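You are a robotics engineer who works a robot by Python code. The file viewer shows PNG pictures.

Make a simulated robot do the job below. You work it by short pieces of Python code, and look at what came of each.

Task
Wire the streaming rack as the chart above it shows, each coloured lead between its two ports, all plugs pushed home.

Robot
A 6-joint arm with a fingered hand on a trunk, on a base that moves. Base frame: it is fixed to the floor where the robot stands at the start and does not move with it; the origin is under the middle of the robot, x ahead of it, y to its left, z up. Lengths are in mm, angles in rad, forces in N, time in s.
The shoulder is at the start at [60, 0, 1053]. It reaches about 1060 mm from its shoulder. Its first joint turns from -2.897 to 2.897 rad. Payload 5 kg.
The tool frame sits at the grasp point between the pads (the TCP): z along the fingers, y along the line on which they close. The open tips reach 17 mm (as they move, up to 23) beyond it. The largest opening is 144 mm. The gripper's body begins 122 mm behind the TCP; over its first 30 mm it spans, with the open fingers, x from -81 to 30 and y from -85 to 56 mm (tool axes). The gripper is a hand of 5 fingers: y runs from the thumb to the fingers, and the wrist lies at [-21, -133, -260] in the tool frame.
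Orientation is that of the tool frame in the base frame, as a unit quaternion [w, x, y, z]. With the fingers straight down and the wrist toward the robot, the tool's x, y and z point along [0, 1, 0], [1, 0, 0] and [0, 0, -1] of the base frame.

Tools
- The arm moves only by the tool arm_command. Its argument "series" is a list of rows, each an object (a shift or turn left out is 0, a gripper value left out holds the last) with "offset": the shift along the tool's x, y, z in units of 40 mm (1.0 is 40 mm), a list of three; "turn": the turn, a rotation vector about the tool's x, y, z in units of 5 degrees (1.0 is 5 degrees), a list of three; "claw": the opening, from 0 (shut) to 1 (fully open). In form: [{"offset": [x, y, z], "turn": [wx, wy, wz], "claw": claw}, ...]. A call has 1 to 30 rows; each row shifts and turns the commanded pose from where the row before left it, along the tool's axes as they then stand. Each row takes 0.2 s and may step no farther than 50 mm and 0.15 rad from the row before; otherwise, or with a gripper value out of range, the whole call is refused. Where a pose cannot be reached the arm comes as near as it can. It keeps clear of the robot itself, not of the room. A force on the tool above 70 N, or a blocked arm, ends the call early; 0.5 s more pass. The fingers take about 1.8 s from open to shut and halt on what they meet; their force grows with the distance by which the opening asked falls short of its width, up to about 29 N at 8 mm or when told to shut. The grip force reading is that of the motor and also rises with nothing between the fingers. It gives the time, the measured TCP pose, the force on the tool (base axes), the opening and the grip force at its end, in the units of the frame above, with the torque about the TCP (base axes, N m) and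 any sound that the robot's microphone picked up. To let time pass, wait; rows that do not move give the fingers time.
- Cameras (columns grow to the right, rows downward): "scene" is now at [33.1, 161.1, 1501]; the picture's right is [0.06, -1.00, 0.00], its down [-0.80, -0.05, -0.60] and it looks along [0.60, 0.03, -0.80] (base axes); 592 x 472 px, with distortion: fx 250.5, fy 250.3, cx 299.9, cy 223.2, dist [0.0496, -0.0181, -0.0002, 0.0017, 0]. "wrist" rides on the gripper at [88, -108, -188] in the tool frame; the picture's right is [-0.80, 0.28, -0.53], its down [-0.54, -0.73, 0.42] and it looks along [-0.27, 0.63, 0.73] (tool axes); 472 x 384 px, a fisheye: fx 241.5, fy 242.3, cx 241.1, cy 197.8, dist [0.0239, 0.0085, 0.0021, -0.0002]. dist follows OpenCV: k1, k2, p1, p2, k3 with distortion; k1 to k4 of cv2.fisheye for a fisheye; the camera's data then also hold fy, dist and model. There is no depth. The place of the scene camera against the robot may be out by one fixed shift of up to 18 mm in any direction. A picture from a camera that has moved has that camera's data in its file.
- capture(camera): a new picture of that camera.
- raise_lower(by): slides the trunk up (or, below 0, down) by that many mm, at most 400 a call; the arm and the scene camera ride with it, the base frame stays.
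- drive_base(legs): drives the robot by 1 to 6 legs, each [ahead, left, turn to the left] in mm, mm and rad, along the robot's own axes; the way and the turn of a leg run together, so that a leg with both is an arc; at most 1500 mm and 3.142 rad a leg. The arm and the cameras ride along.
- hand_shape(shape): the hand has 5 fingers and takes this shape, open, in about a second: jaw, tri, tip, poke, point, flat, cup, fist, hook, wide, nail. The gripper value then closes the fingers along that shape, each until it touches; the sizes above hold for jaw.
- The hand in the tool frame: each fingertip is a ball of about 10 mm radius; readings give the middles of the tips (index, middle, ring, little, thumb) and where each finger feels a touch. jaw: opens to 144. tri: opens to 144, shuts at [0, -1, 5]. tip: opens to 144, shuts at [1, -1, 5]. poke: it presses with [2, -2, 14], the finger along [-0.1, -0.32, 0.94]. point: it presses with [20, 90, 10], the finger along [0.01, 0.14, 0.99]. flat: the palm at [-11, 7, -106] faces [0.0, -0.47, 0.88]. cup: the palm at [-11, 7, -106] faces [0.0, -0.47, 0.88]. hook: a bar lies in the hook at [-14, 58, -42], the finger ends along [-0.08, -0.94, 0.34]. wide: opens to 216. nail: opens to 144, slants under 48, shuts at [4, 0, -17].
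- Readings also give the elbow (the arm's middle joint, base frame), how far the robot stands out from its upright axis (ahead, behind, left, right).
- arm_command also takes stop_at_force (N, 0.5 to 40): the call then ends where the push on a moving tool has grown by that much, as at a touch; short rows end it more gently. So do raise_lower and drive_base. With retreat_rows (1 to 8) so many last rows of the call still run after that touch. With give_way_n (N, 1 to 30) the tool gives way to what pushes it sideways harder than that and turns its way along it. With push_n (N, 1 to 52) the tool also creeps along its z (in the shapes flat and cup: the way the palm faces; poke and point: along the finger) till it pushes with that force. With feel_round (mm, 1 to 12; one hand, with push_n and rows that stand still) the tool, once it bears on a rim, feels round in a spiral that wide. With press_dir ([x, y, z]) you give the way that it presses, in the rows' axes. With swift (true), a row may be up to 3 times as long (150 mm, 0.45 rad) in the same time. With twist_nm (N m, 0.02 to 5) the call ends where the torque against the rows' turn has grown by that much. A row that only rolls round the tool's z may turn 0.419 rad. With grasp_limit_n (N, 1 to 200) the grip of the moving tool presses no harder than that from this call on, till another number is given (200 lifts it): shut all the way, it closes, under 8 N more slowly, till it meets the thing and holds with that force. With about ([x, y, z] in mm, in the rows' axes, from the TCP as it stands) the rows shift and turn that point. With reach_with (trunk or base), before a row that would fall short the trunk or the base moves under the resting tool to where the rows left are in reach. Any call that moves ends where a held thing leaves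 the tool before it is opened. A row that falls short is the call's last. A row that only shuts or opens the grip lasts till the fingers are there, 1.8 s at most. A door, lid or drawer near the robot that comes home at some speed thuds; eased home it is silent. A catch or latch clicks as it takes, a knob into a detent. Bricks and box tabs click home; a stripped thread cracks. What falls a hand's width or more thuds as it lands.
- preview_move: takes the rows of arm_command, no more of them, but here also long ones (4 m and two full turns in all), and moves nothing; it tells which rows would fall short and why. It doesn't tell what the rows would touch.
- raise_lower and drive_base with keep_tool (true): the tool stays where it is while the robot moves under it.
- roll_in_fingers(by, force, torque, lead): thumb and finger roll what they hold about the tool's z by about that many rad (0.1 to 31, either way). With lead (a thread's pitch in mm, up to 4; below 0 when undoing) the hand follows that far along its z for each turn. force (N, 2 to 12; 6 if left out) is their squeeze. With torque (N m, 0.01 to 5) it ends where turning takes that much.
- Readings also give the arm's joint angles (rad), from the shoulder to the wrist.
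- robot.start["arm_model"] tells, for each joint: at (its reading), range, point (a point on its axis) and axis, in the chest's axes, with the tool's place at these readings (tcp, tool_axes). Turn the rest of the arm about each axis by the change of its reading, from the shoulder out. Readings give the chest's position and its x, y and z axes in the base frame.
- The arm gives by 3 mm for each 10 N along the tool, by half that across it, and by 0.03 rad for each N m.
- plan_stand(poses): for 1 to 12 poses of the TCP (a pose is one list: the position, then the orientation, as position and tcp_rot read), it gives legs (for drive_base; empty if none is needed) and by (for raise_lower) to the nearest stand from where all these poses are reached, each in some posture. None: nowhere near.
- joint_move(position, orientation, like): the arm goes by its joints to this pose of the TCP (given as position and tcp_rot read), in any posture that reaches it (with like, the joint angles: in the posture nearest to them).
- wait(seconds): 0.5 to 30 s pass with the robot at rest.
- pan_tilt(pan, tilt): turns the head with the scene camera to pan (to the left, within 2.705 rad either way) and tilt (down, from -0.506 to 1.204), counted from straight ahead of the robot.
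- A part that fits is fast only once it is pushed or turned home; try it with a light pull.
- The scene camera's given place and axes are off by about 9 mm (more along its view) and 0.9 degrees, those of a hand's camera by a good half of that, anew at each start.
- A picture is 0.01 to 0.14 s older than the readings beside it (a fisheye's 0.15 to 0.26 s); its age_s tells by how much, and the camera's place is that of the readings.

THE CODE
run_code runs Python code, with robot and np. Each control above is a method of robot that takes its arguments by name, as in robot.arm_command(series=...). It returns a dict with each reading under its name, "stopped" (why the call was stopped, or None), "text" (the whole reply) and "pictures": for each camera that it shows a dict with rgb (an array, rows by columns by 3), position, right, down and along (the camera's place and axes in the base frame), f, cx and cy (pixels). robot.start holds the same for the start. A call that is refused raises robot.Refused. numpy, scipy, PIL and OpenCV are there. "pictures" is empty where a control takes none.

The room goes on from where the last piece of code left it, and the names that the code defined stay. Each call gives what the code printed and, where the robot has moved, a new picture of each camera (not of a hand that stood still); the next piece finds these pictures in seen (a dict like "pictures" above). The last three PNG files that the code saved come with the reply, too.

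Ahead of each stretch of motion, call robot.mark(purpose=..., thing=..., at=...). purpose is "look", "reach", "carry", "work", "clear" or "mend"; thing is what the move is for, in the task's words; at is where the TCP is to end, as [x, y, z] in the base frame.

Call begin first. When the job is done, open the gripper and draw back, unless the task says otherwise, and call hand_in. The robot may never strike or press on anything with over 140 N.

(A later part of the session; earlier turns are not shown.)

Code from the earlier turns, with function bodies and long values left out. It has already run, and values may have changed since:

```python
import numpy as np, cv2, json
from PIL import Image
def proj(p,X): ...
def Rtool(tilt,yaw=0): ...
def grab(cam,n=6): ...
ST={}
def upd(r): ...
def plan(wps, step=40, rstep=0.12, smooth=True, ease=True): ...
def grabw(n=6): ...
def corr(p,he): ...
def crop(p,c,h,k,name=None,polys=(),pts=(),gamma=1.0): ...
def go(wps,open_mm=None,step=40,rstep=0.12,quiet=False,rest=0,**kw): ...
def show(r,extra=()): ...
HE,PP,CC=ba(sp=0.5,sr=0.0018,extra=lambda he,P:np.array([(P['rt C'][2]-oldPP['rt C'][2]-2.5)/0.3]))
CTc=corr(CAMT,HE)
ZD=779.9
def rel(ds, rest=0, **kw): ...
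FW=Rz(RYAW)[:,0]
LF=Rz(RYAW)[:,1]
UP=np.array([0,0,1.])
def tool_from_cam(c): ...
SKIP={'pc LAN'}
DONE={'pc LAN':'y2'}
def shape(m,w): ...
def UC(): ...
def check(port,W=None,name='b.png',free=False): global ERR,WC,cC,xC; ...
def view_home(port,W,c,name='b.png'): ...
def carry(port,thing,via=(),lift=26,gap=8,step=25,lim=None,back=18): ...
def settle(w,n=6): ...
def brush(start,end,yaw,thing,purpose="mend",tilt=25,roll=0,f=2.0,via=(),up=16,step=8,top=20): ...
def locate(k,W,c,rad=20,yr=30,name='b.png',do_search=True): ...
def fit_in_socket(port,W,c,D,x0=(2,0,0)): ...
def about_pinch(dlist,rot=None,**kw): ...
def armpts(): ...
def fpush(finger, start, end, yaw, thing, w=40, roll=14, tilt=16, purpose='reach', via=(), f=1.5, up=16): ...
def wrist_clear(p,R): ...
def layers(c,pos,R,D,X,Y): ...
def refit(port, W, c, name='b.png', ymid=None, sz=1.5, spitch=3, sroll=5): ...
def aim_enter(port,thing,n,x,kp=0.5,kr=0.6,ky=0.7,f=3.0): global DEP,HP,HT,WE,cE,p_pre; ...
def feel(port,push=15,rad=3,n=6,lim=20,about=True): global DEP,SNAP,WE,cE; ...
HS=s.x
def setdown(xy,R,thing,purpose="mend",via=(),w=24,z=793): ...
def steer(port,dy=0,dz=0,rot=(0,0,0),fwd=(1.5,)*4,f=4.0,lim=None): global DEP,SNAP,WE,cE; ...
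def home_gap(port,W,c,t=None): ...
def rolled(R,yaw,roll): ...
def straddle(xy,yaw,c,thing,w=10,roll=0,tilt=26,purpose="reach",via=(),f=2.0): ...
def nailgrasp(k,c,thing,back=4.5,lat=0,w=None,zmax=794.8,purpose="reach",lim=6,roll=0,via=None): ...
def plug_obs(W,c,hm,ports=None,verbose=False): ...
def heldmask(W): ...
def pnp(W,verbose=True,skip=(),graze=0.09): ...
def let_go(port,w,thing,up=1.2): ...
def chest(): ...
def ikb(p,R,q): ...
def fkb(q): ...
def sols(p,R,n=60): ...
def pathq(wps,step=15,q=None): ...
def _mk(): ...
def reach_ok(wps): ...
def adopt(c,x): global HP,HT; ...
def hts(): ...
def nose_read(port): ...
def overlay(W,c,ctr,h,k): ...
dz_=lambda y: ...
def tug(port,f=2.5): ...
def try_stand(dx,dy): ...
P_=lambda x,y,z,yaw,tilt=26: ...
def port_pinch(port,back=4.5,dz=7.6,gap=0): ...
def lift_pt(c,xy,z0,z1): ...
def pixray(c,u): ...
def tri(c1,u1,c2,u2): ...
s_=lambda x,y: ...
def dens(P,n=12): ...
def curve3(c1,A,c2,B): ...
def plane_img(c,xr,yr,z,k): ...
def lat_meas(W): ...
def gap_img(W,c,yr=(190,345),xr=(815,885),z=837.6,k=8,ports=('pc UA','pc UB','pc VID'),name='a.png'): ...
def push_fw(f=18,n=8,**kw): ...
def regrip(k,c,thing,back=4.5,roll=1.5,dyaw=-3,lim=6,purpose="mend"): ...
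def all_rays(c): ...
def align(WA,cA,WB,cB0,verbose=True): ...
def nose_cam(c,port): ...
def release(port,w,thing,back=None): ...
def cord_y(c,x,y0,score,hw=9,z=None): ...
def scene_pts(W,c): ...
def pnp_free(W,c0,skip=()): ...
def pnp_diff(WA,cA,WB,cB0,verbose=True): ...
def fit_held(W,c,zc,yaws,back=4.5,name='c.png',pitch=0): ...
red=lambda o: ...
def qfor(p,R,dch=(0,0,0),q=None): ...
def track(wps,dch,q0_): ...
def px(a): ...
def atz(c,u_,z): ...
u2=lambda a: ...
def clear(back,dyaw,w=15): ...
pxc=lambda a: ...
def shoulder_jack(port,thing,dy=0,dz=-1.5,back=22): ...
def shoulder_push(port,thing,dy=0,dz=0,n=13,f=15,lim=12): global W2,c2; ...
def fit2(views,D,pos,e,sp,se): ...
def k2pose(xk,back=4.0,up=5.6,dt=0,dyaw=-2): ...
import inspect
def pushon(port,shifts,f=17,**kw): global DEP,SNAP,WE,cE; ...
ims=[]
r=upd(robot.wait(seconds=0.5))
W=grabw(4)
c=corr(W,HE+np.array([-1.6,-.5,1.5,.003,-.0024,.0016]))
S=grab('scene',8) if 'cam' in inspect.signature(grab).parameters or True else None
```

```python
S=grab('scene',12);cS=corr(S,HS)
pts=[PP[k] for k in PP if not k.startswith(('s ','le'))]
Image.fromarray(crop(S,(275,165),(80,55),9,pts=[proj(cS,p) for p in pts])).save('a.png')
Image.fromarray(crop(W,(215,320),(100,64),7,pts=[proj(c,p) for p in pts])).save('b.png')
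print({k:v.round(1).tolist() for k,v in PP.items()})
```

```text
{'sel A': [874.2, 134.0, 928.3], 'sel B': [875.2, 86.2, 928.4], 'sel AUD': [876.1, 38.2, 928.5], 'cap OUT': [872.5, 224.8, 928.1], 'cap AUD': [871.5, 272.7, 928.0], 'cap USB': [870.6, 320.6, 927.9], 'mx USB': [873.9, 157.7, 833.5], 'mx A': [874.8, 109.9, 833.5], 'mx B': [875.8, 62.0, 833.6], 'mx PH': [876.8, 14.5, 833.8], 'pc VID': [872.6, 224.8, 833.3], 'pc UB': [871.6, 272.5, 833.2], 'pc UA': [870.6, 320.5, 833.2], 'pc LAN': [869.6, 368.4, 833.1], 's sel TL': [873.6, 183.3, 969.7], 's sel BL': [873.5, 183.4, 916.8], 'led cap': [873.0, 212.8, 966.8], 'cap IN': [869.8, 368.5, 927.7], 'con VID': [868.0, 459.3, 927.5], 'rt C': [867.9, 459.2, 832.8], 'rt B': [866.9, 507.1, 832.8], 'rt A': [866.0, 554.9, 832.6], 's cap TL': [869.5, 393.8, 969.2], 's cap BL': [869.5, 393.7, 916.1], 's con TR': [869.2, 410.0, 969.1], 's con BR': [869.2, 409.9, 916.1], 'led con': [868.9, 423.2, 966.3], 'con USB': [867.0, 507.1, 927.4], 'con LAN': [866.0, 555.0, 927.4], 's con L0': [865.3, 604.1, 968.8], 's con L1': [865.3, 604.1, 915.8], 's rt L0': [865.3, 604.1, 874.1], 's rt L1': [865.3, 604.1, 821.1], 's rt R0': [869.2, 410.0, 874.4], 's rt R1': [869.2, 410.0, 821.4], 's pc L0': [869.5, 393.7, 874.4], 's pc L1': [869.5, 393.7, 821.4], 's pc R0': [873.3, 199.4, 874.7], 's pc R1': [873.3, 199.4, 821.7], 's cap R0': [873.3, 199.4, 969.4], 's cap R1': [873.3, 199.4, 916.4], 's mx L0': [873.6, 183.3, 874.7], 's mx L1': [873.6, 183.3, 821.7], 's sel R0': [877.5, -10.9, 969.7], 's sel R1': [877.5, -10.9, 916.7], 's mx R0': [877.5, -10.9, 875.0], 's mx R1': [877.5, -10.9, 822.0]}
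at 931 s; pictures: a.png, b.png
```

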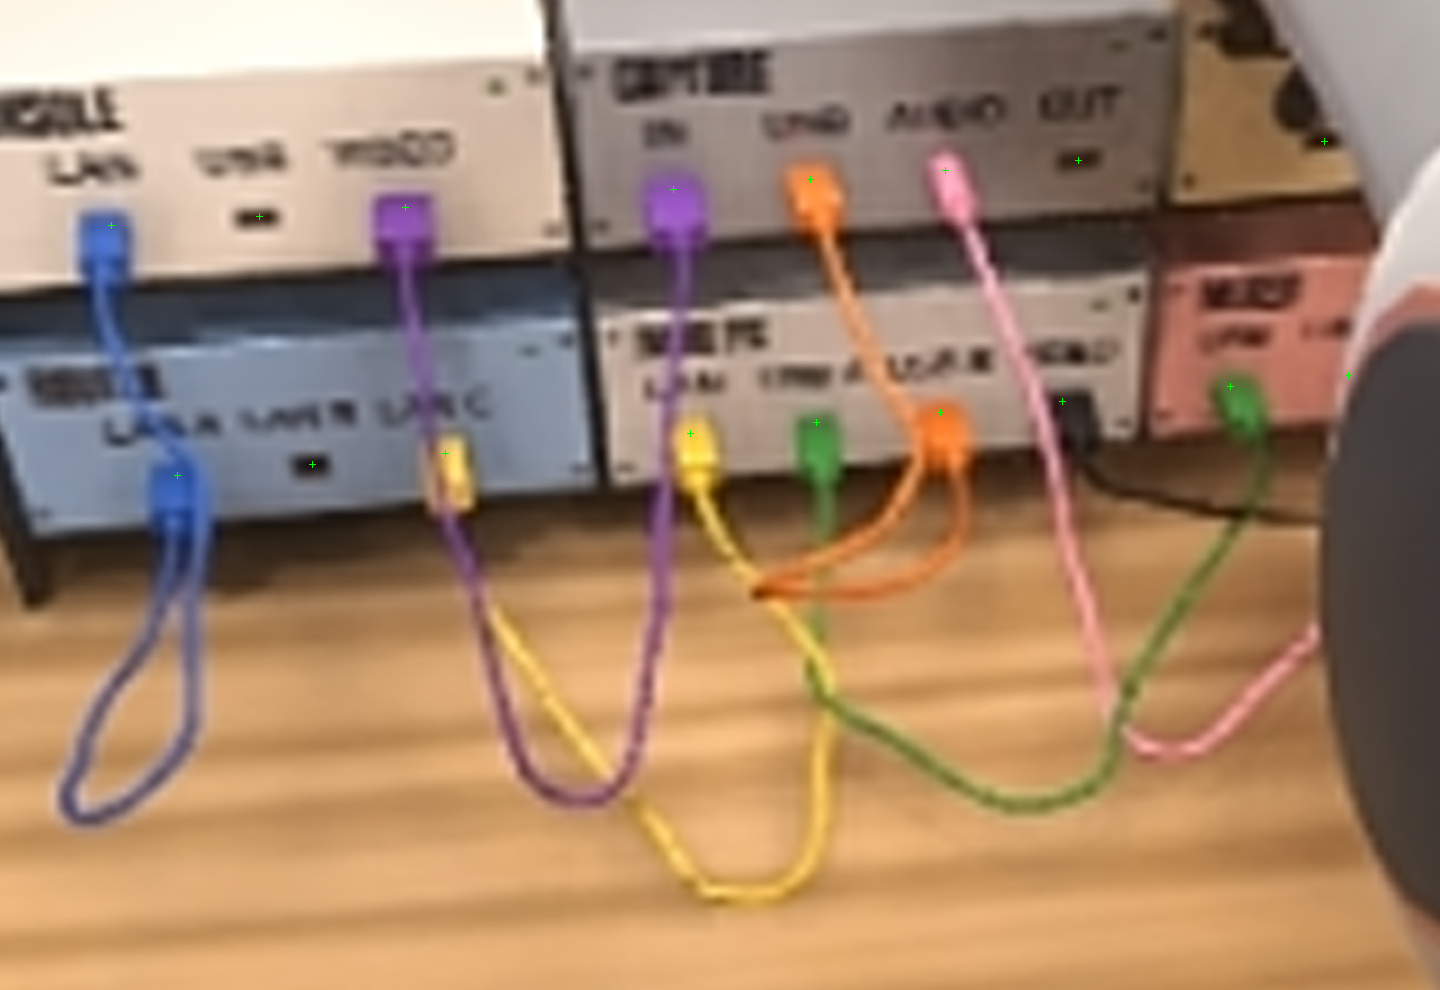

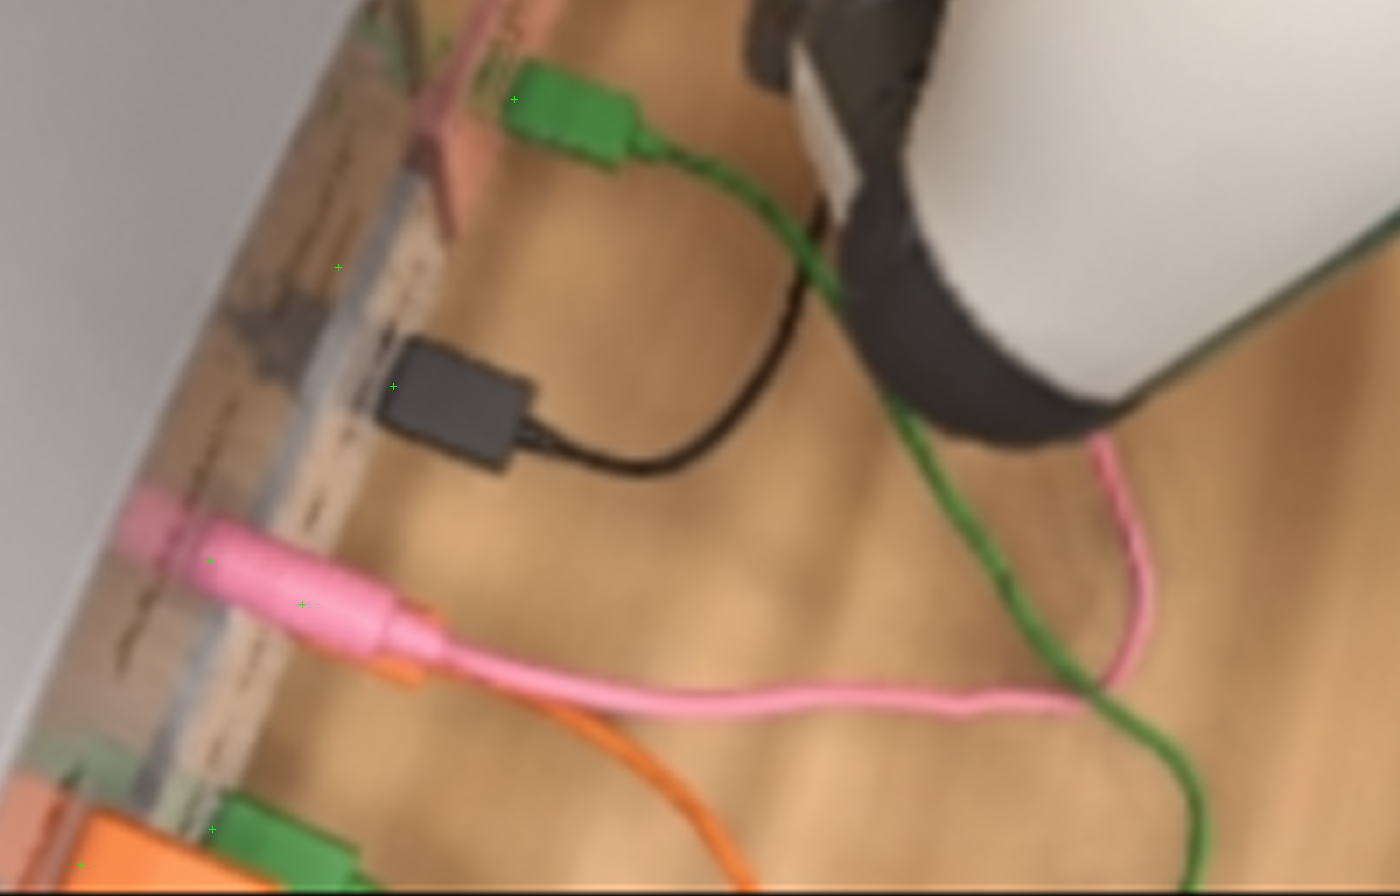

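```python
def dens(P,n=20):
    P=np.array(P,float);return np.concatenate([np.linspace(P[i],P[i+1],n,endpoint=False) for i in range(len(P)-1)]+[P[-1:]])
def match(wp,sp):
    sp=dens(np.array(sp)/9+[195,110]);out=[]
    for u in np.array(wp)/7+[115,256]:
        o=[tri(c,u,cS,s) for s in sp];i=int(np.argmin([a[1] for a in o]));out.append(o[i][0]);print(o[i],end=' ')
    print();return np.array(out)
pk=match([(450,655),(560,690),(680,707),(820,695),(960,703),(1090,700),(1148,590),(1100,440)],[(965,220),(1000,300),(1040,400),(1065,540),(1095,650),(1120,725),(1165,752),(1200,745),(1315,630)])
gr=match([(660,150),(740,185),(810,260),(900,410),(1000,570),(1090,690),(1190,790)],[(1255,430),(1262,470),(1250,510),(1190,600),(1130,685),(1110,760),(1070,797),(1020,807)])
bl=match([(560,445),(650,467),(720,435),(780,340),(820,210)],[(1080,450),(1095,480),(1150,500),(1230,513),(1320,520)])
og=match([(530,700),(620,745),(700,820),(750,885)],[(955,465),(962,510),(945,560),(900,588),(840,594),(760,594)])
```

```text
(array([836., 271., 926.]), np.float64(0.2)) (array([820., 270., 924.]), np.float64(0.1)) (array([803., 266., 916.]), np.float64(0.1)) (array([781., 256., 893.]), np.float64(0.1)) (array([748., 247., 839.]), np.float64(0.2)) (array([713., 235., 801.]), np.float64(0.2)) (array([705., 207., 798.]), np.float64(0.5)) (array([727., 179., 806.]), np.float64(0.7)) 
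(array([841., 157., 834.]), np.float64(0.3)) (array([822., 162., 846.]), np.float64(1.8)) (array([803., 167., 830.]), np.float64(0.1)) (array([774., 189., 820.]), np.float64(0.5)) (array([743., 215., 815.]), np.float64(0.3)) (array([715., 234., 809.]), np.float64(0.1)) (array([686., 250., 804.]), np.float64(0.1)) 
(array([838., 222., 827.]), np.float64(0.1)) (array([819., 220., 830.]), np.float64(0.0)) (array([808., 209., 830.]), np.float64(0.2)) (array([803., 185., 826.]), np.float64(0.1)) (array([804., 152., 818.]), np.float64(0.4)) 
(array([825., 273., 824.]), np.float64(0.1)) (array([806., 275., 832.]), np.float64(0.9)) (array([787., 284., 830.]), np.float64(0.0)) (array([774., 293., 830.]), np.float64(0.2))
at 931 s; pictures: none, as the robot has not moved
```

```python
CT=np.array([3.3,3.0,5.1])
HC=[((3.3,3.2,5.1),(5,12,-18),9),((5,12,-18),(8,32,-42),10),((8,32,-42),(10,42,-90),13),
((10,-4,-58),(23,-35,-43),11),((23,-35,-43),(12,-66,-66),13),((12,-66,-66),(0,-52,-125),19),
((-12,-5,-68),(-14,38,-50),11),((-14,38,-50),(-14,45,-95),12),((-34,-10,-78),(-36,33,-58),11),((-36,33,-58),(-38,42,-100),12),((-53,-13,-87),(-58,22,-72),11),((-58,22,-72),(-62,32,-108),12),
((10,30,-105),(-62,25,-115),20),((5,-20,-135),(-62,-15,-140),22),((0,-50,-165),(-55,-45,-165),28),((-21,-70,-180),(-21,-133,-260),45)]
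HPts=np.array([np.r_[p,r] for a,b,r in HC for p in np.linspace(a,b,7)])
def plugpts(port):
    return [(PP[port]-FW*s,7.5) for s in (4,12,20,25)]+[(PP[port]-FW*33,3)]
CORD={'pink':[(836,272,928),(820,270,924),(803,266,916),(781,256,893),(748,247,839),(713,235,801),(700,219,798),(705,207,798),(727,179,806),(756,147,825),(810,114,832),(838,110,833)],
'green':[(838,157,834),(822,160,834),(803,167,830),(774,189,820),(743,215,815),(715,234,809),(686,250,804),(680,275,805),(720,320,805),(790,322,822),(835,320,833)],
'black':[(837,224,833),(819,220,831),(808,209,830),(803,185,826),(804,152,818),(800,110,820),(790,80,860),(815,84,915),(838,86,928)],
'orange':[(836,272,833),(806,275,832),(787,284,830),(774,293,832),(720,335,855),(691,361,886),(720,335,905),(770,312,918),(810,318,926),(835,320,928)]}
def obst(skip=()):
    o=[(k,np.r_[p,2]) for k,P in CORD.items() for p in dens(P,6)]
    o+=[(k,np.r_[p,r]) for k in DONE if k not in skip for p,r in plugpts(k)]
    return [a for a,b in o],np.array([b for a,b in o])
def clear(tip,R,O,skipn=3):
    H=tip+(HPts[skipn:,:3]-CT)@R.T;r=HPts[skipn:,3]
    d=np.linalg.norm(H[:,None]-O[1][None,:,:3],axis=2)-r[:,None]-O[1][None,:,3];i,j=np.unravel_index(d.argmin(),d.shape)
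    face=np.where(H[:,2]<976+r,(PP['pc VID']-H)@FW-r,99).min();desk=(H[:,2]-r-ZD).min()
    return min((d.min(),O[0][j]+' %d'%((i+skipn)//7)),(face,'face'),(desk,'desk'))
def best_lean(tip,O,tilts=(30,40,50,60),yaws=range(-30,61,10),rolls=(-20,-10,0,10,20,30)):
    out=[]
    for t in tilts:
        for y in yaws:
            for ro in rolls:
                R=rolled(Rtool(t,y),y,ro);out.append((min(clear(tip+d,R,O) for d in (np.zeros(3),-FW*7,-FW*7+UP*25)),t,y,ro))
    for t in tilts: print([ (round(o[0][0]),o[0][1],o[1:]) for o in sorted([o for o in out if o[1]==t],reverse=True)[:4]])
tipV=PP['pc VID']-FW*(27.5+8.5)-LF*11.5
best_lean(tipV,obst(('pc VID',)))
```

```text
[(10, 'mx USB 7', (30, 40, 20)), (9, 'black 0', (30, 60, -10)), (9, 'pink 5', (30, 30, 20)), (7, 'pink 5', (30, 0, 30))]
[(9, 'pink 11', (40, 50, 0)), (9, 'black 0', (40, 60, -20)), (8, 'pink 11', (40, 40, 10)), (6, 'pink 5', (40, 50, -10))]
[(0, 'pink 11', (50, 50, -20)), (-2, 'green 7', (50, 10, 30)), (-2, 'pink 4', (50, 10, -20)), (-2, 'pink 11', (50, 40, -10))]
[(-3, 'orange 5', (60, 0, -20)), (-4, 'pink 4', (60, 10, -20)), (-4, 'pink 4', (60, 0, -10)), (-6, 'pink 4', (60, 0, 10))]
at 931 s; pictures: none, as the robot has not moved
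```

```python
def tipw(): return ST['p']+ST['R']@CT
def tpose(tip,R): return (np.array(tip,float)-R@CT,R)
def pathclear(wps,O,step=15):
    return min(clear(p+R@CT,R,O,0) for p,R in plan(wps,step,.1))
Rp_=rolled(Rtool(35,38),38,14);O=obst(('pc VID',))
print([clear(tipV+d,Rp_,O) for d in (np.zeros(3),-FW*7,-FW*7+UP*20)])
wps=[tpose([820,195,915],Rp_),tpose(tipV-FW*7+UP*20,Rp_)]
print(pathclear(wps,obst()),reach_ok(wps+[tpose(tipV,Rp_)]))
```

```text
[(np.float64(8.652042971314373), 'pink 5'), (np.float64(10.106913330958502), 'black 0'), (np.float64(21.449457279891966), 'pink 4')]
ik err 0.0 margins [2.63 1.63 0.88 1.83 1.49 1.59] end [ 0.2   0.25  0.    1.69 -0.02  0.61  0.73]
(np.float64(12.369264731157312), 'black 0') True
at 931 s; pictures: scene, wrist
```

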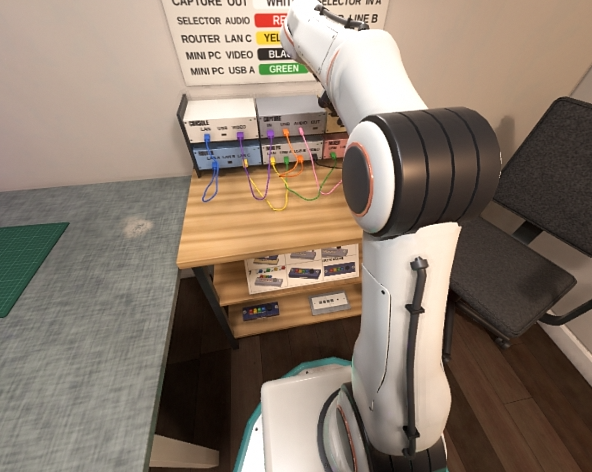

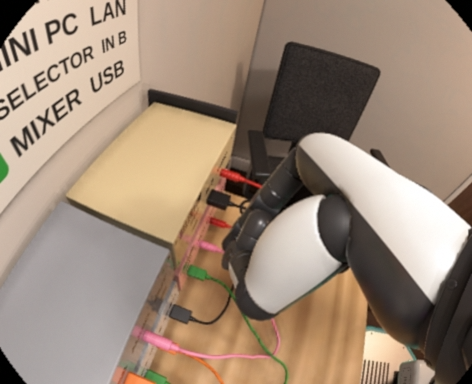

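```python
robot.mark(purpose="reach",thing="black lead's plug in pc VID",at=tpose(tipV,Rp_)[0].round().tolist())
go(wps,step=28,rstep=.11)
W=grabw(10);c=pnp(W,'v',skip=SKIP)
pt,Rt=tool_from_cam(c);print('tip cam',(pt+Rt@CT).round(1),'tip read',tipw().round(1),'target',tipV.round(1))
for p in ('pc VID','mx USB','pc UB','mx A'):
    try: print(p,home_gap(p,W,c))
    except Exception as e: print(p,e)
Image.fromarray(crop(W,(205,240),(75,75),7,gamma=.8,pts=[proj(CTc,CT)]+[proj(c,PP[k]) for k in PP])).save('a.png')
```

```text
t 933.1 pinch [819.  203.5 869.6] tilt 35.7 yaw 37.6 roll -14.3 F [-0.1, -0.3, -0.4] open 0.0 gf 0.0 tips [2.3, -1.3, 3.9] [9.1, -4.3, -57.7] stop None
[('sel A', [-0.2, 2.3], np.float64(0.54)), ('cap OUT', [0.6, 2.2], np.float64(0.61)), ('s sel TL', [-0.3, 3.3], np.float64(0.7)), ('s sel BL', [-0.3, 2.4], np.float64(0.57)), ('led cap', [-0.2, 3.3], np.float64(0.71)), ('rt B', [1.1, 0.1], np.float64(0.3)), ('s con BR', [1.3, 1.1], np.float64(0.43)), ('s rt R1', [1.9, -0.3], np.float64(0.35)), ('s pc R1', [-0.5, 1.2], np.float64(0.41)), ('s cap R0', [-0.4, 3.2], np.float64(0.71)), ('s cap R1', [-0.2, 2.1], np.float64(0.57)), ('s mx L0', [-0.1, 1.5], np.float64(0.48)), ('s sel R0', [2.3, 1.1], np.float64(0.4)), ('s sel R1', [2.1, 1.4], np.float64(0.37)), ('s mx R0', [1.6, -2.2], np.float64(0.35))]
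pnp n 6 shift px [-0.09  1.51] d [-0.  -1.8 -1.5] [-0.7  1.3 -0.9] rms 0.2
tip cam [829.1 212.1 852.4] tip read [828.6 212.5 851.1] target [836.8 212.6 833.3]
pc VID (0.5, 4.6)
mx USB (-0.1, 4.4)
pc UB (0.4, 4.9)
mx A (0.6, 3.3)
at 933 s; pictures: scene, wrist, a.png
```

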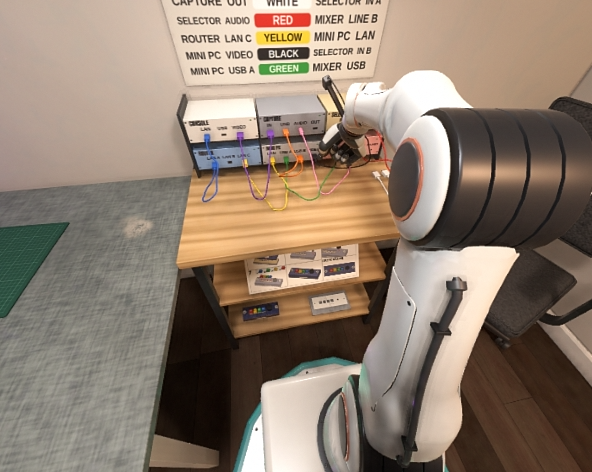

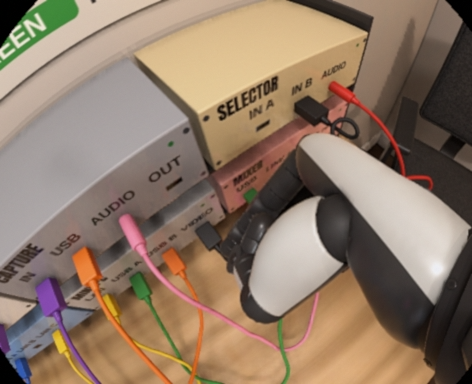

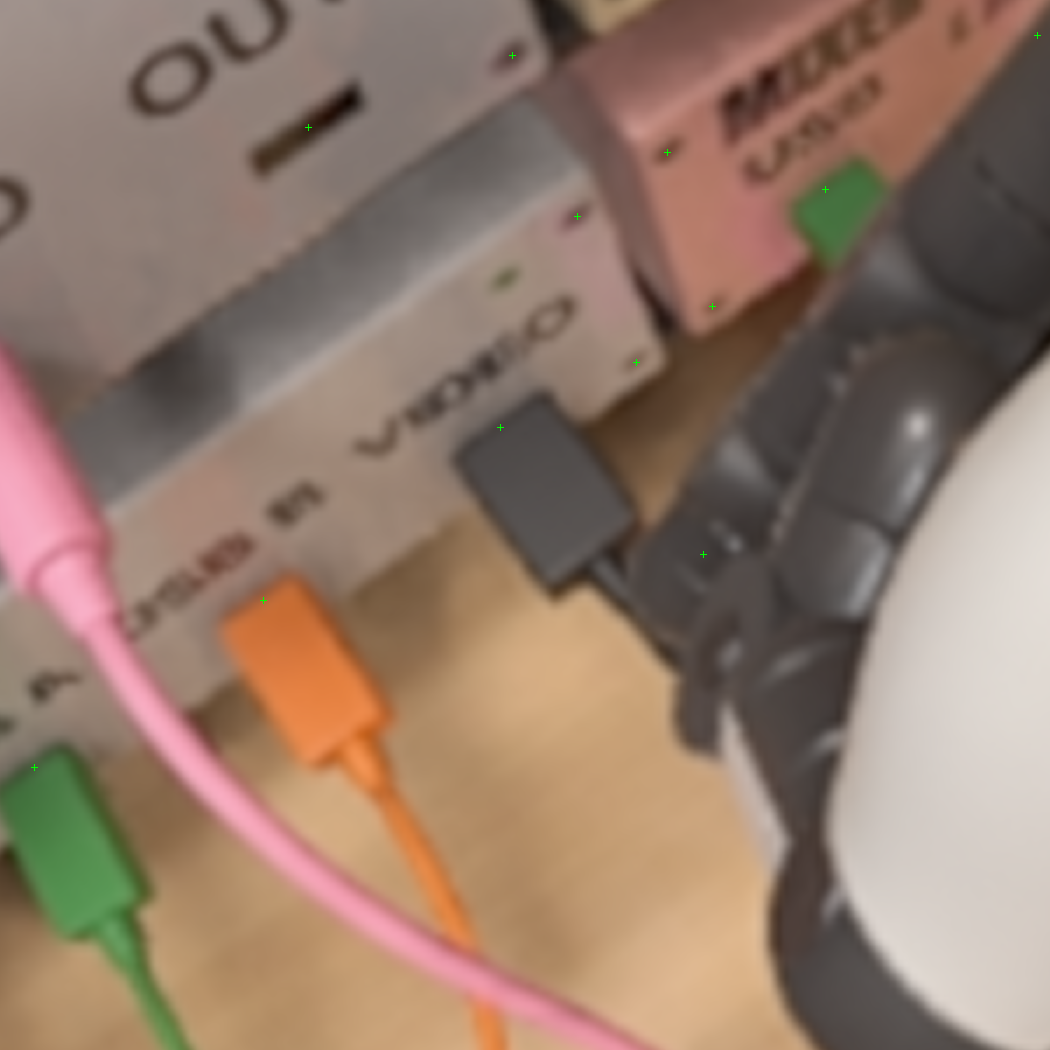

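```python
CT=np.array([2.4,-0.9,4.0]);Wpre,cpre=W,c
def tip_cam(c): pt,Rt=tool_from_cam(c);return pt+Rt@CT
t0=(2*tip_cam(c)+tipw())/3;print(t0.round(1))
tipV=PP['pc VID']-FW*(27.5+8.5)-LF*12
d=tipV-FW*6-t0;print(d.round(1))
robot.mark(purpose="work",thing="black lead's plug in pc VID",at=tpose(tipV,Rp_)[0].round().tolist())
rel([np.r_[d[:2]*.6,d[2]*.25],np.r_[d[:2]*.4,d[2]*.3],[0,0,d[2]*.25],[0,0,d[2]*.2]]+[FW*2]*2+[FW*1.5]*5,stop_at_force=3.2)
W=grabw(8);c=pnp(W,True,skip=SKIP);print('tip',(tip_cam(c)-PP['pc VID']).round(1),(tipw()-PP['pc VID']).round(1))
Image.fromarray(crop(W,(220,245),(40,36),12,gamma=.7,pts=[proj(CTc,CT)]+[proj(c,PP[k]) for k in PP])).save('a.png')
```

```text
[825.6 214.3 853.3]
[  5.2  -2.4 -20. ]
t 935.0 pinch [826.7 200.7 851.3] tilt 35.7 yaw 37.6 roll -14.3 F [-1.5, -1.1, 0.2] open 0.0 gf 0.1 tips [3.5, 1.3, 5.4] [9.1, -4.3, -57.7] stop stopped in row 6: the force on the tool changed by as much as was asked; the commanded pose now lies on the row's line, as far along as the tool got
    touch: [[10.2, 3.0, 8.7], -, -, -, -]
    stopped in row 6: the force on the tool changed by as much as was asked; the commanded pose now lies on the row's line, as far along as the tool got
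pnp n 10 shift px [-0.91 -0.74] d [0.6 0.  1.3] [-1.4  0.8 -0.3] rms 0.14
tip [-39.  -12.7   1.2] [-39.6 -13.    0.9]
at 935 s; pictures: scene, wrist, a.png
```

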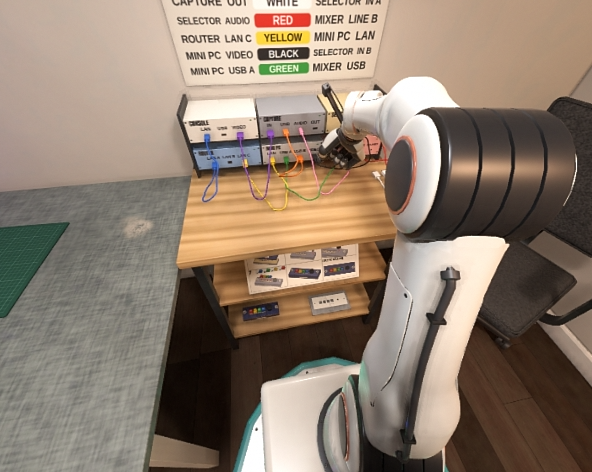

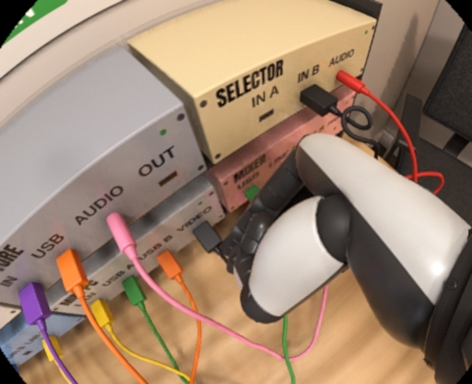

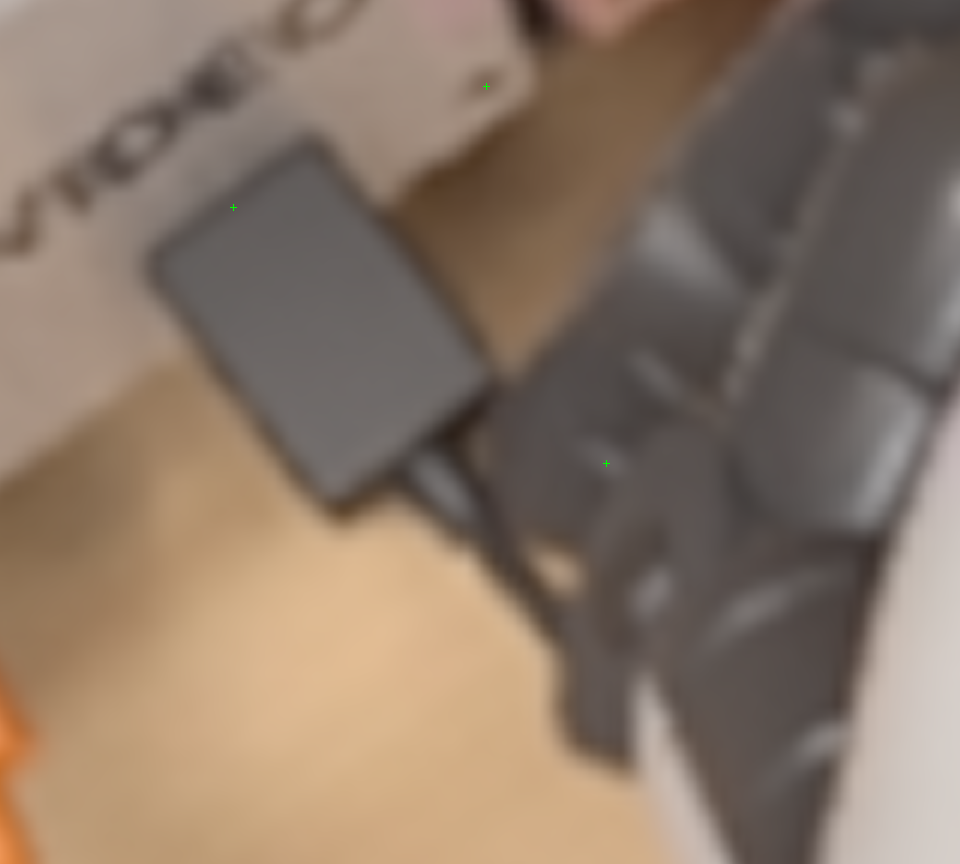

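```python
Wt,ct=W,c
R=ST['R'];dv=FW+0.2*LF;dv/=np.linalg.norm(dv)
r=upd(robot.arm_command(series=[{}]*8,push_n=12,press_dir=(R.T@dv).tolist()));show(r,('torque',))
W=grabw(8);c=pnp(W,True,skip=SKIP);print('tip',(tip_cam(c)-PP['pc VID']).round(1),(tipw()-PP['pc VID']).round(1))
print(home_gap('pc VID',Wt,ct),home_gap('pc VID',W,c))
Image.fromarray(np.hstack([crop(q,proj(cq,PP['pc VID']-FW*18),(28,28),12,gamma=.7) for q,cq in ((Wt,ct),(W,c))])).save('a.png')
```

```text
t 936.9 pinch [828.2 200.4 852. ] tilt 35.4 yaw 37.6 roll -14.5 F [-12.4, -2.6, -1.4] open 0.0 gf 0.0 tips [3.4, -1.5, 4.4] [9.1, -4.3, -57.7] stop None
    mean force: [-8.45, -2.6, -0.53]
    torque: [-0.04, 0.09, 0.04]
    touch: [[7.9, 4.4, 12.1], -, -, -, -]
pnp n 9 shift px [0.23 0.09] d [ 0.2 -0.2 -0.9] [-2.2 -0.9 -0.3] rms 0.13
tip [-37.8 -13.    1.4] [-38.3 -13.3   1.6]
(0.1, 5.0) (-0.1, 5.1)
at 937 s; pictures: scene, wrist, a.png
```

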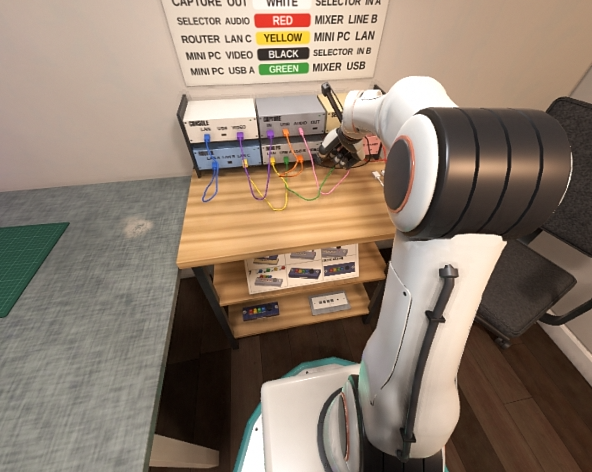

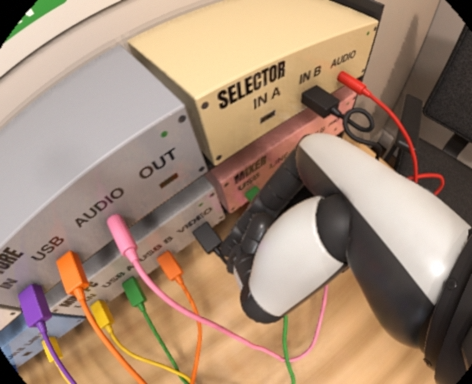

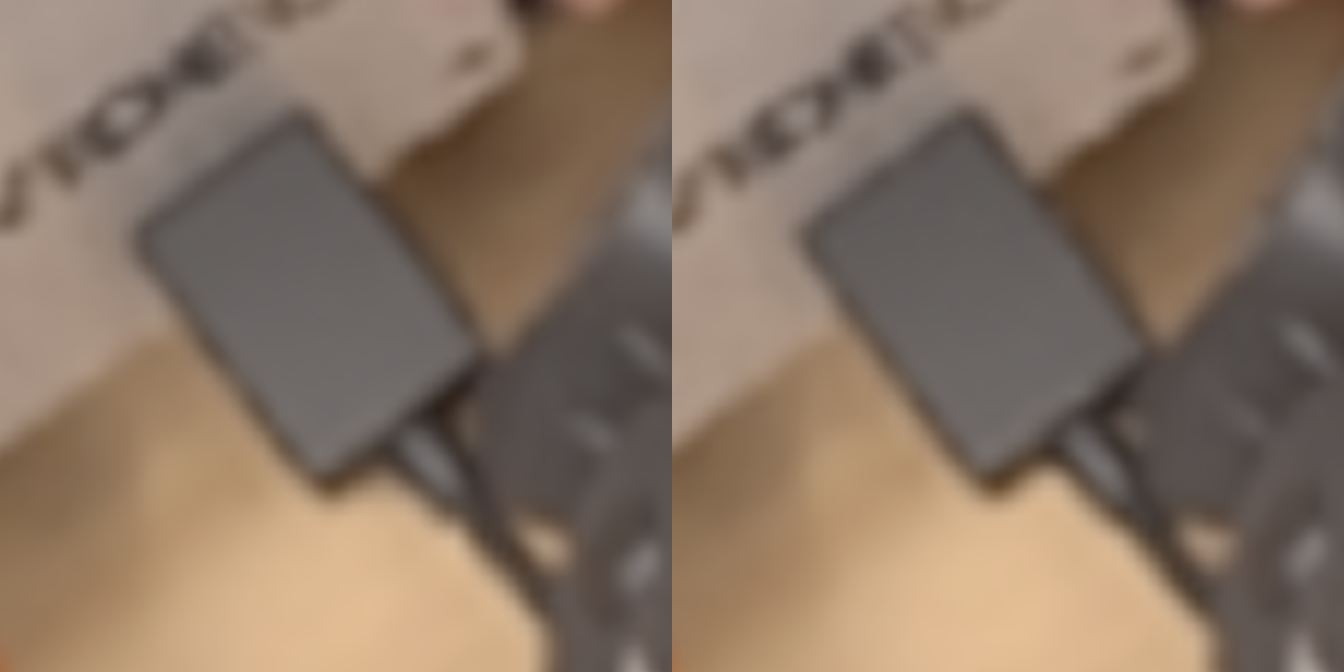

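```python
W=grabw(14);c=pnp(W,False,skip=SKIP)
for p in ('cap IN','cap USB','cap AUD','pc LAN','pc UA','pc UB','pc VID','sel B','sel AUD'):
    o=[]
    for q,cq in ((Wpre,cpre),(Wt,ct),(W,c)):
        try: o.append(home_gap(p,q,cq))
        except Exception as e: o.append(None)
    print(p,o)
Image.fromarray(np.vstack([np.hstack([crop(W,proj(c,PP[p]-FW*8),(20,20),11,gamma=.8) for p in ps]) for ps in (('cap IN','cap USB','cap AUD','sel B'),('pc LAN','pc UA','pc UB','pc VID'))])).save('a.png')
```

```text
cap IN [(0.4, 8.9), (-5.9, 8.9), (-5.1, 8.7)]
cap USB [(-2.2, 9.3), (-3.0, 8.8), (-4.2, 8.8)]
cap AUD [(-1.4, 6.5), (-2.0, 7.2), (-1.8, 7.1)]
pc LAN [(0.1, 13.9), (0.2, 8.4), (0.3, 8.2)]
pc UA [(0.7, 6.2), (0.8, 6.4), (0.8, 6.2)]
pc UB [(0.4, 4.9), (0.3, 5.1), (0.3, 4.9)]
pc VID [(0.5, 4.6), (0.1, 5.0), (-0.1, 5.0)]
sel B [(-0.4, 7.6), (-0.5, 7.1), (-0.5, 7.4)]
sel AUD [(0.2, 8.7), (0.8, 9.6), (0.5, 9.1)]
at 937 s; pictures: a.png
```

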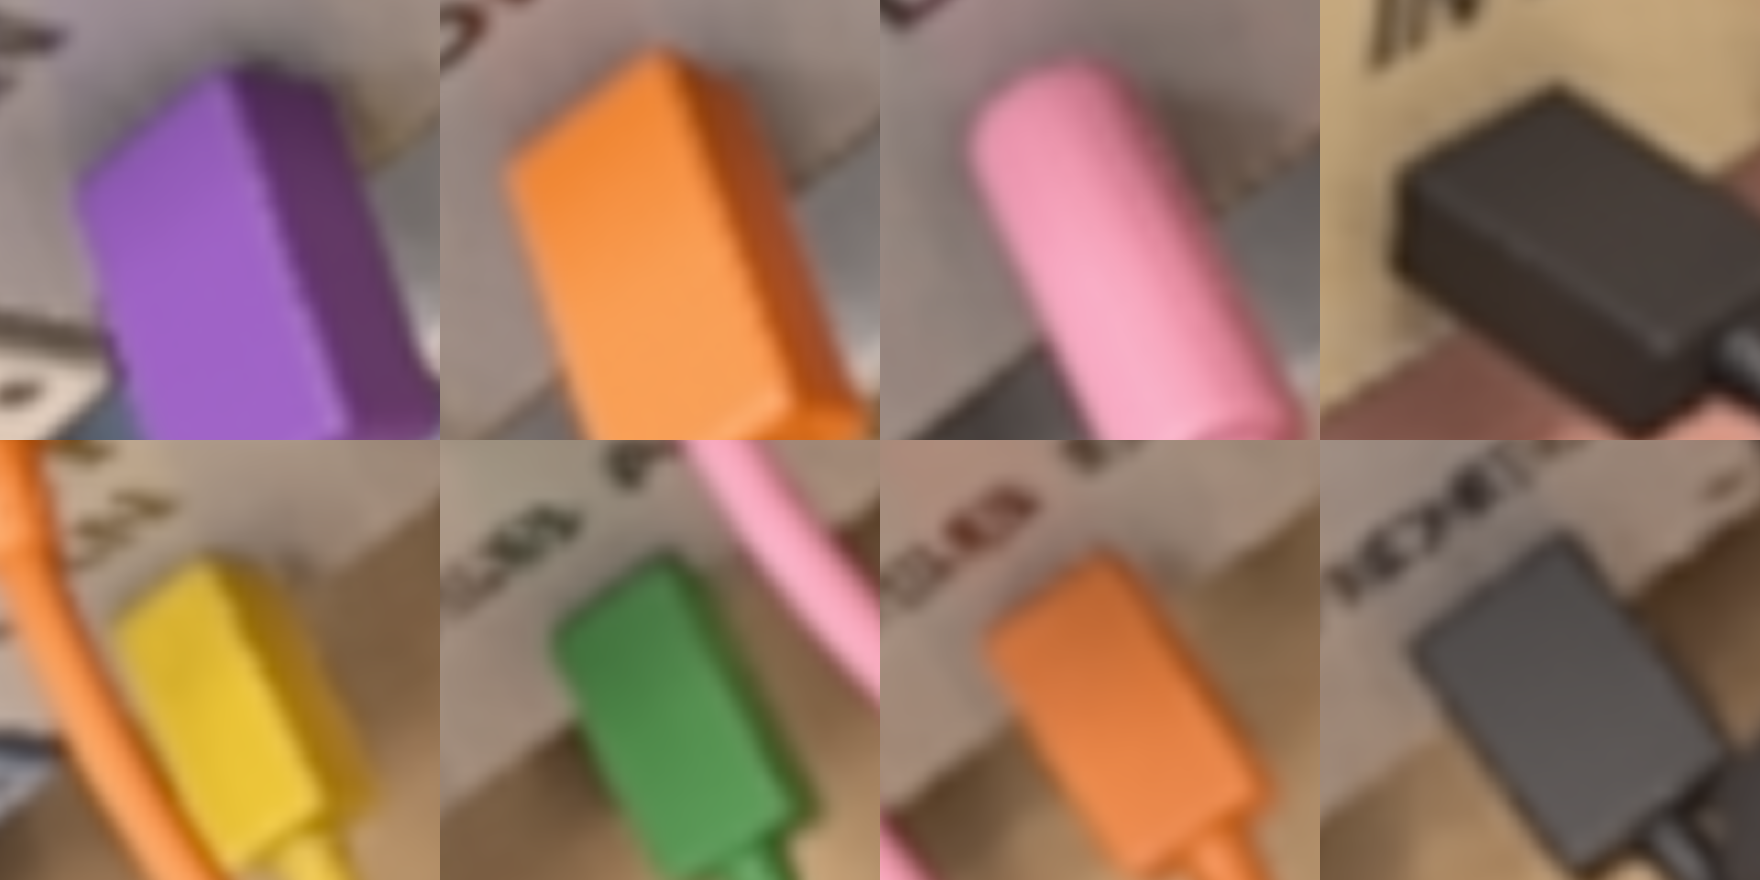

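```python
S=grab('scene',12);cS=corr(S,HS)
Image.fromarray(crop(W,(130,315),(130,69),6,gamma=.8)).save('a.png')
Image.fromarray(crop(S,(275,165),(80,55),9)).save('b.png')
```

```text
at 937 s; pictures: a.png, b.png
```

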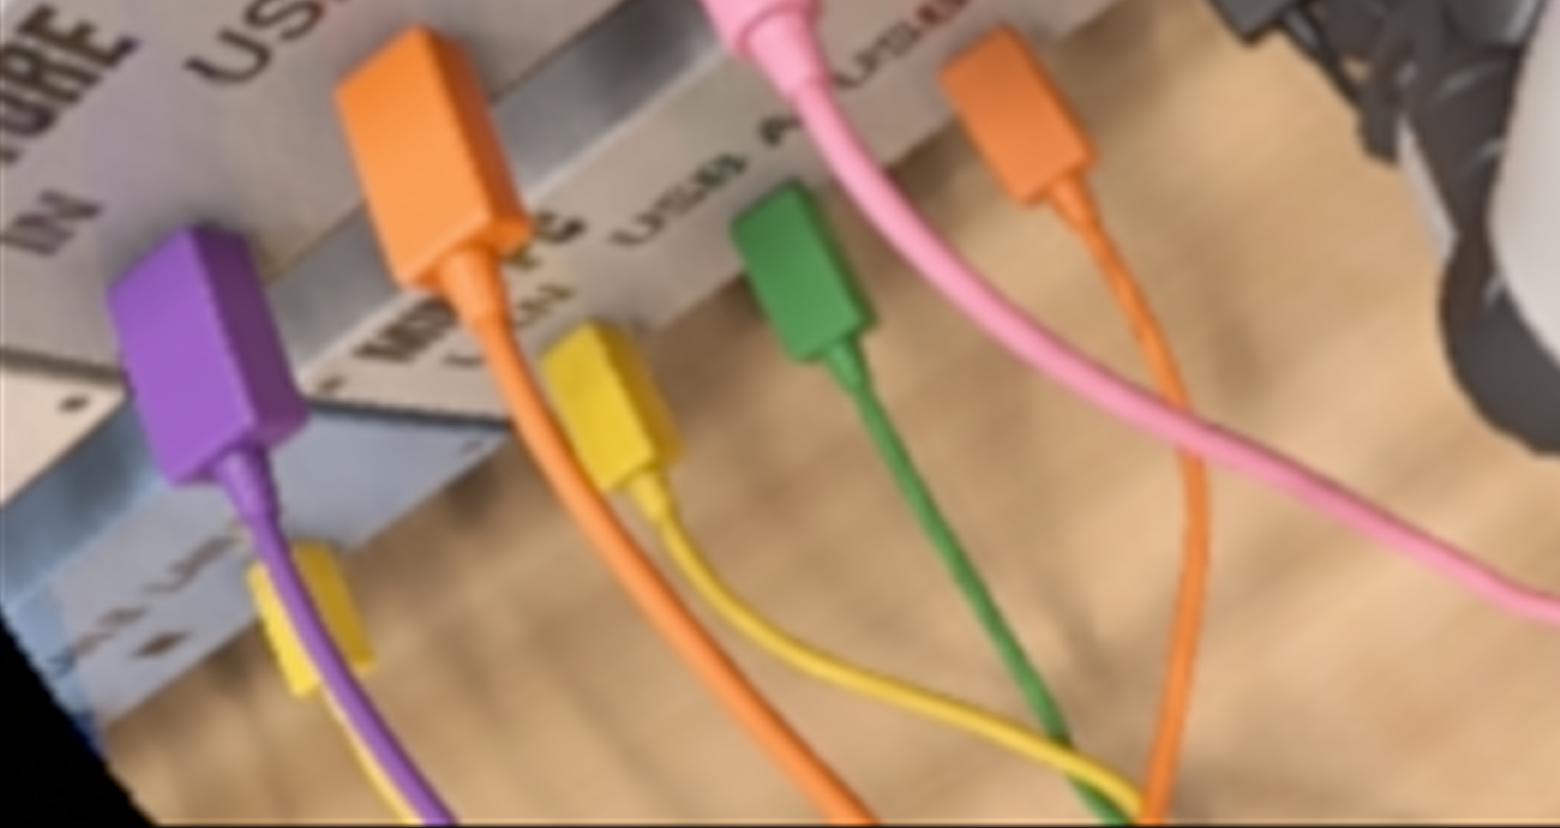

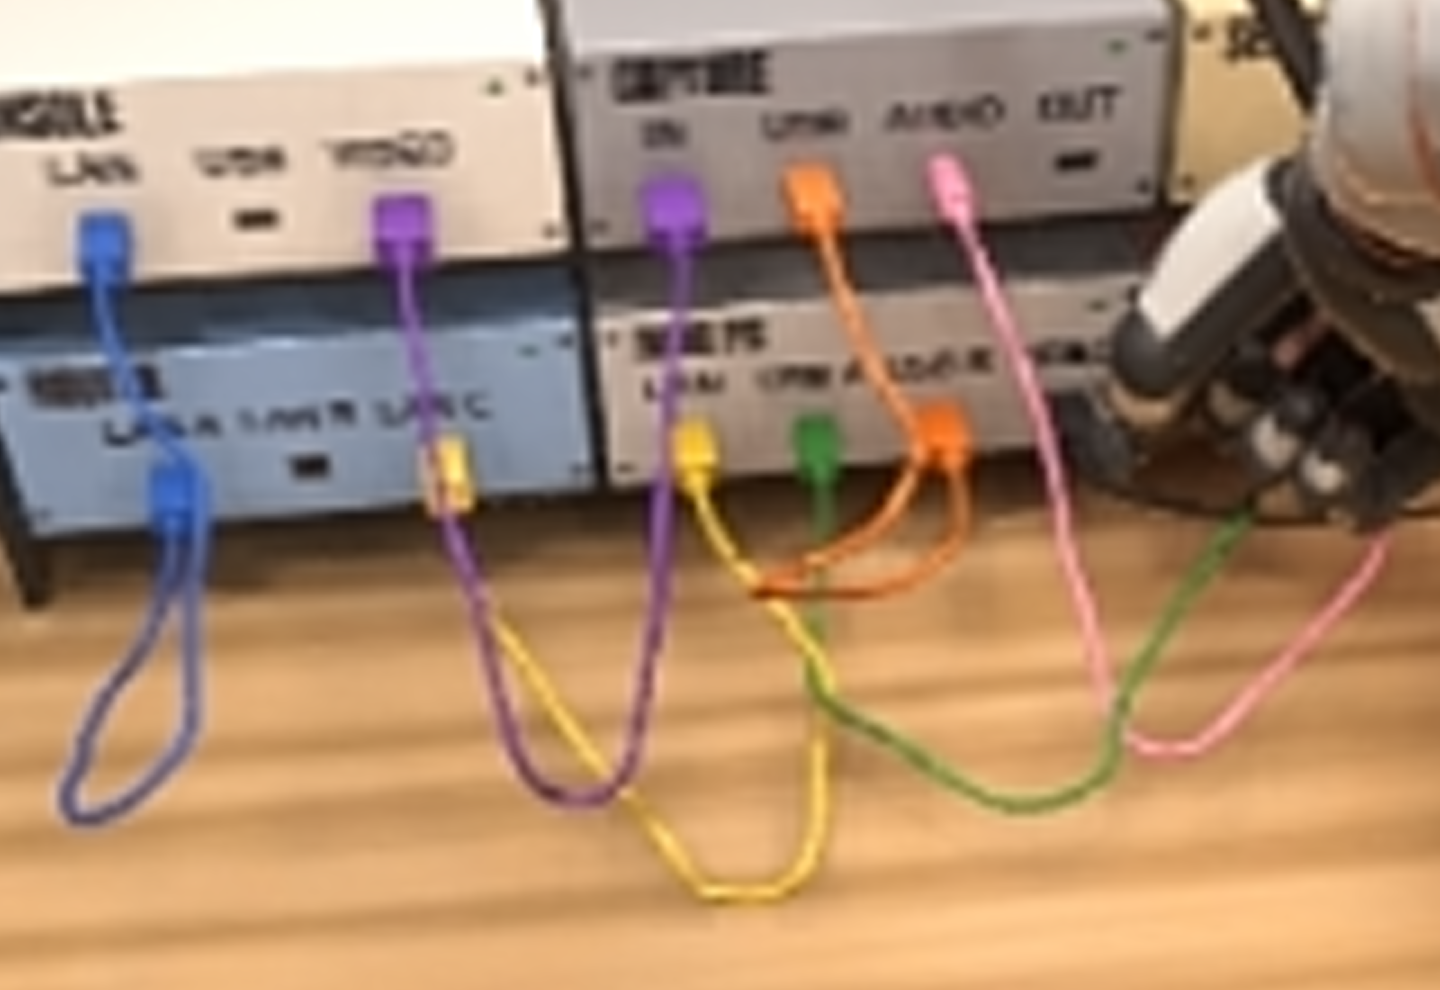

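```python
CORD['purple']=[(834,368,928),(810,368,925),(770,370,900),(720,385,860),(680,415,835),(720,445,860),(770,455,900),(810,458,925),(832,459,928)]
CORD['orange']=[(836,272,833),(806,275,832),(787,284,830),(774,293,832),(720,335,855),(691,361,886),(720,325,900),(770,305,915),(810,316,926),(835,320,928)]
Rq=Rtool(27,0);tipI=PP['cap IN']-FW*36.5-LF*12
t0=tipw();Rm=rolled(Rtool(33,30),30,10)
wps=[tpose(t0-FW*6-LF*1.5,ST['R']),tpose(t0+[-9,-6,25],ST['R']),tpose([818,200,915],ST['R']),tpose([818,235,972],Rm),tpose([826,335,975],Rq),tpose(tipI-FW*6+UP*18,Rq)]
O=obst(('pc VID',))
print([ (round(a[0]),a[1]) for a in [clear(p+R@CT,R,O,3) for p,R in plan(wps,25,.11)]])
print(clear(tipI,Rq,obst(('cap IN',))),reach_ok(wps+[tpose(tipI,Rq)]))
```

```text
[(14, 'black 9'), (17, 'black 7'), (26, 'black 7'), (34, 'face'), (36, 'face'), (38, 'face'), (44, 'face'), (43, 'face'), (42, 'face'), (41, 'face'), (40, 'face'), (39, 'face'), (31, 'cap USB 0'), (24, 'cap IN 0')]
ik err 0.0 margins [2.5  1.6  0.9  1.57 1.17 1.29] end [-0.36  0.43  0.    1.23 -1.28  1.66  1.71]
(np.float64(12.131261383007), 'purple 0') True
at 937 s; pictures: scene, wrist
```

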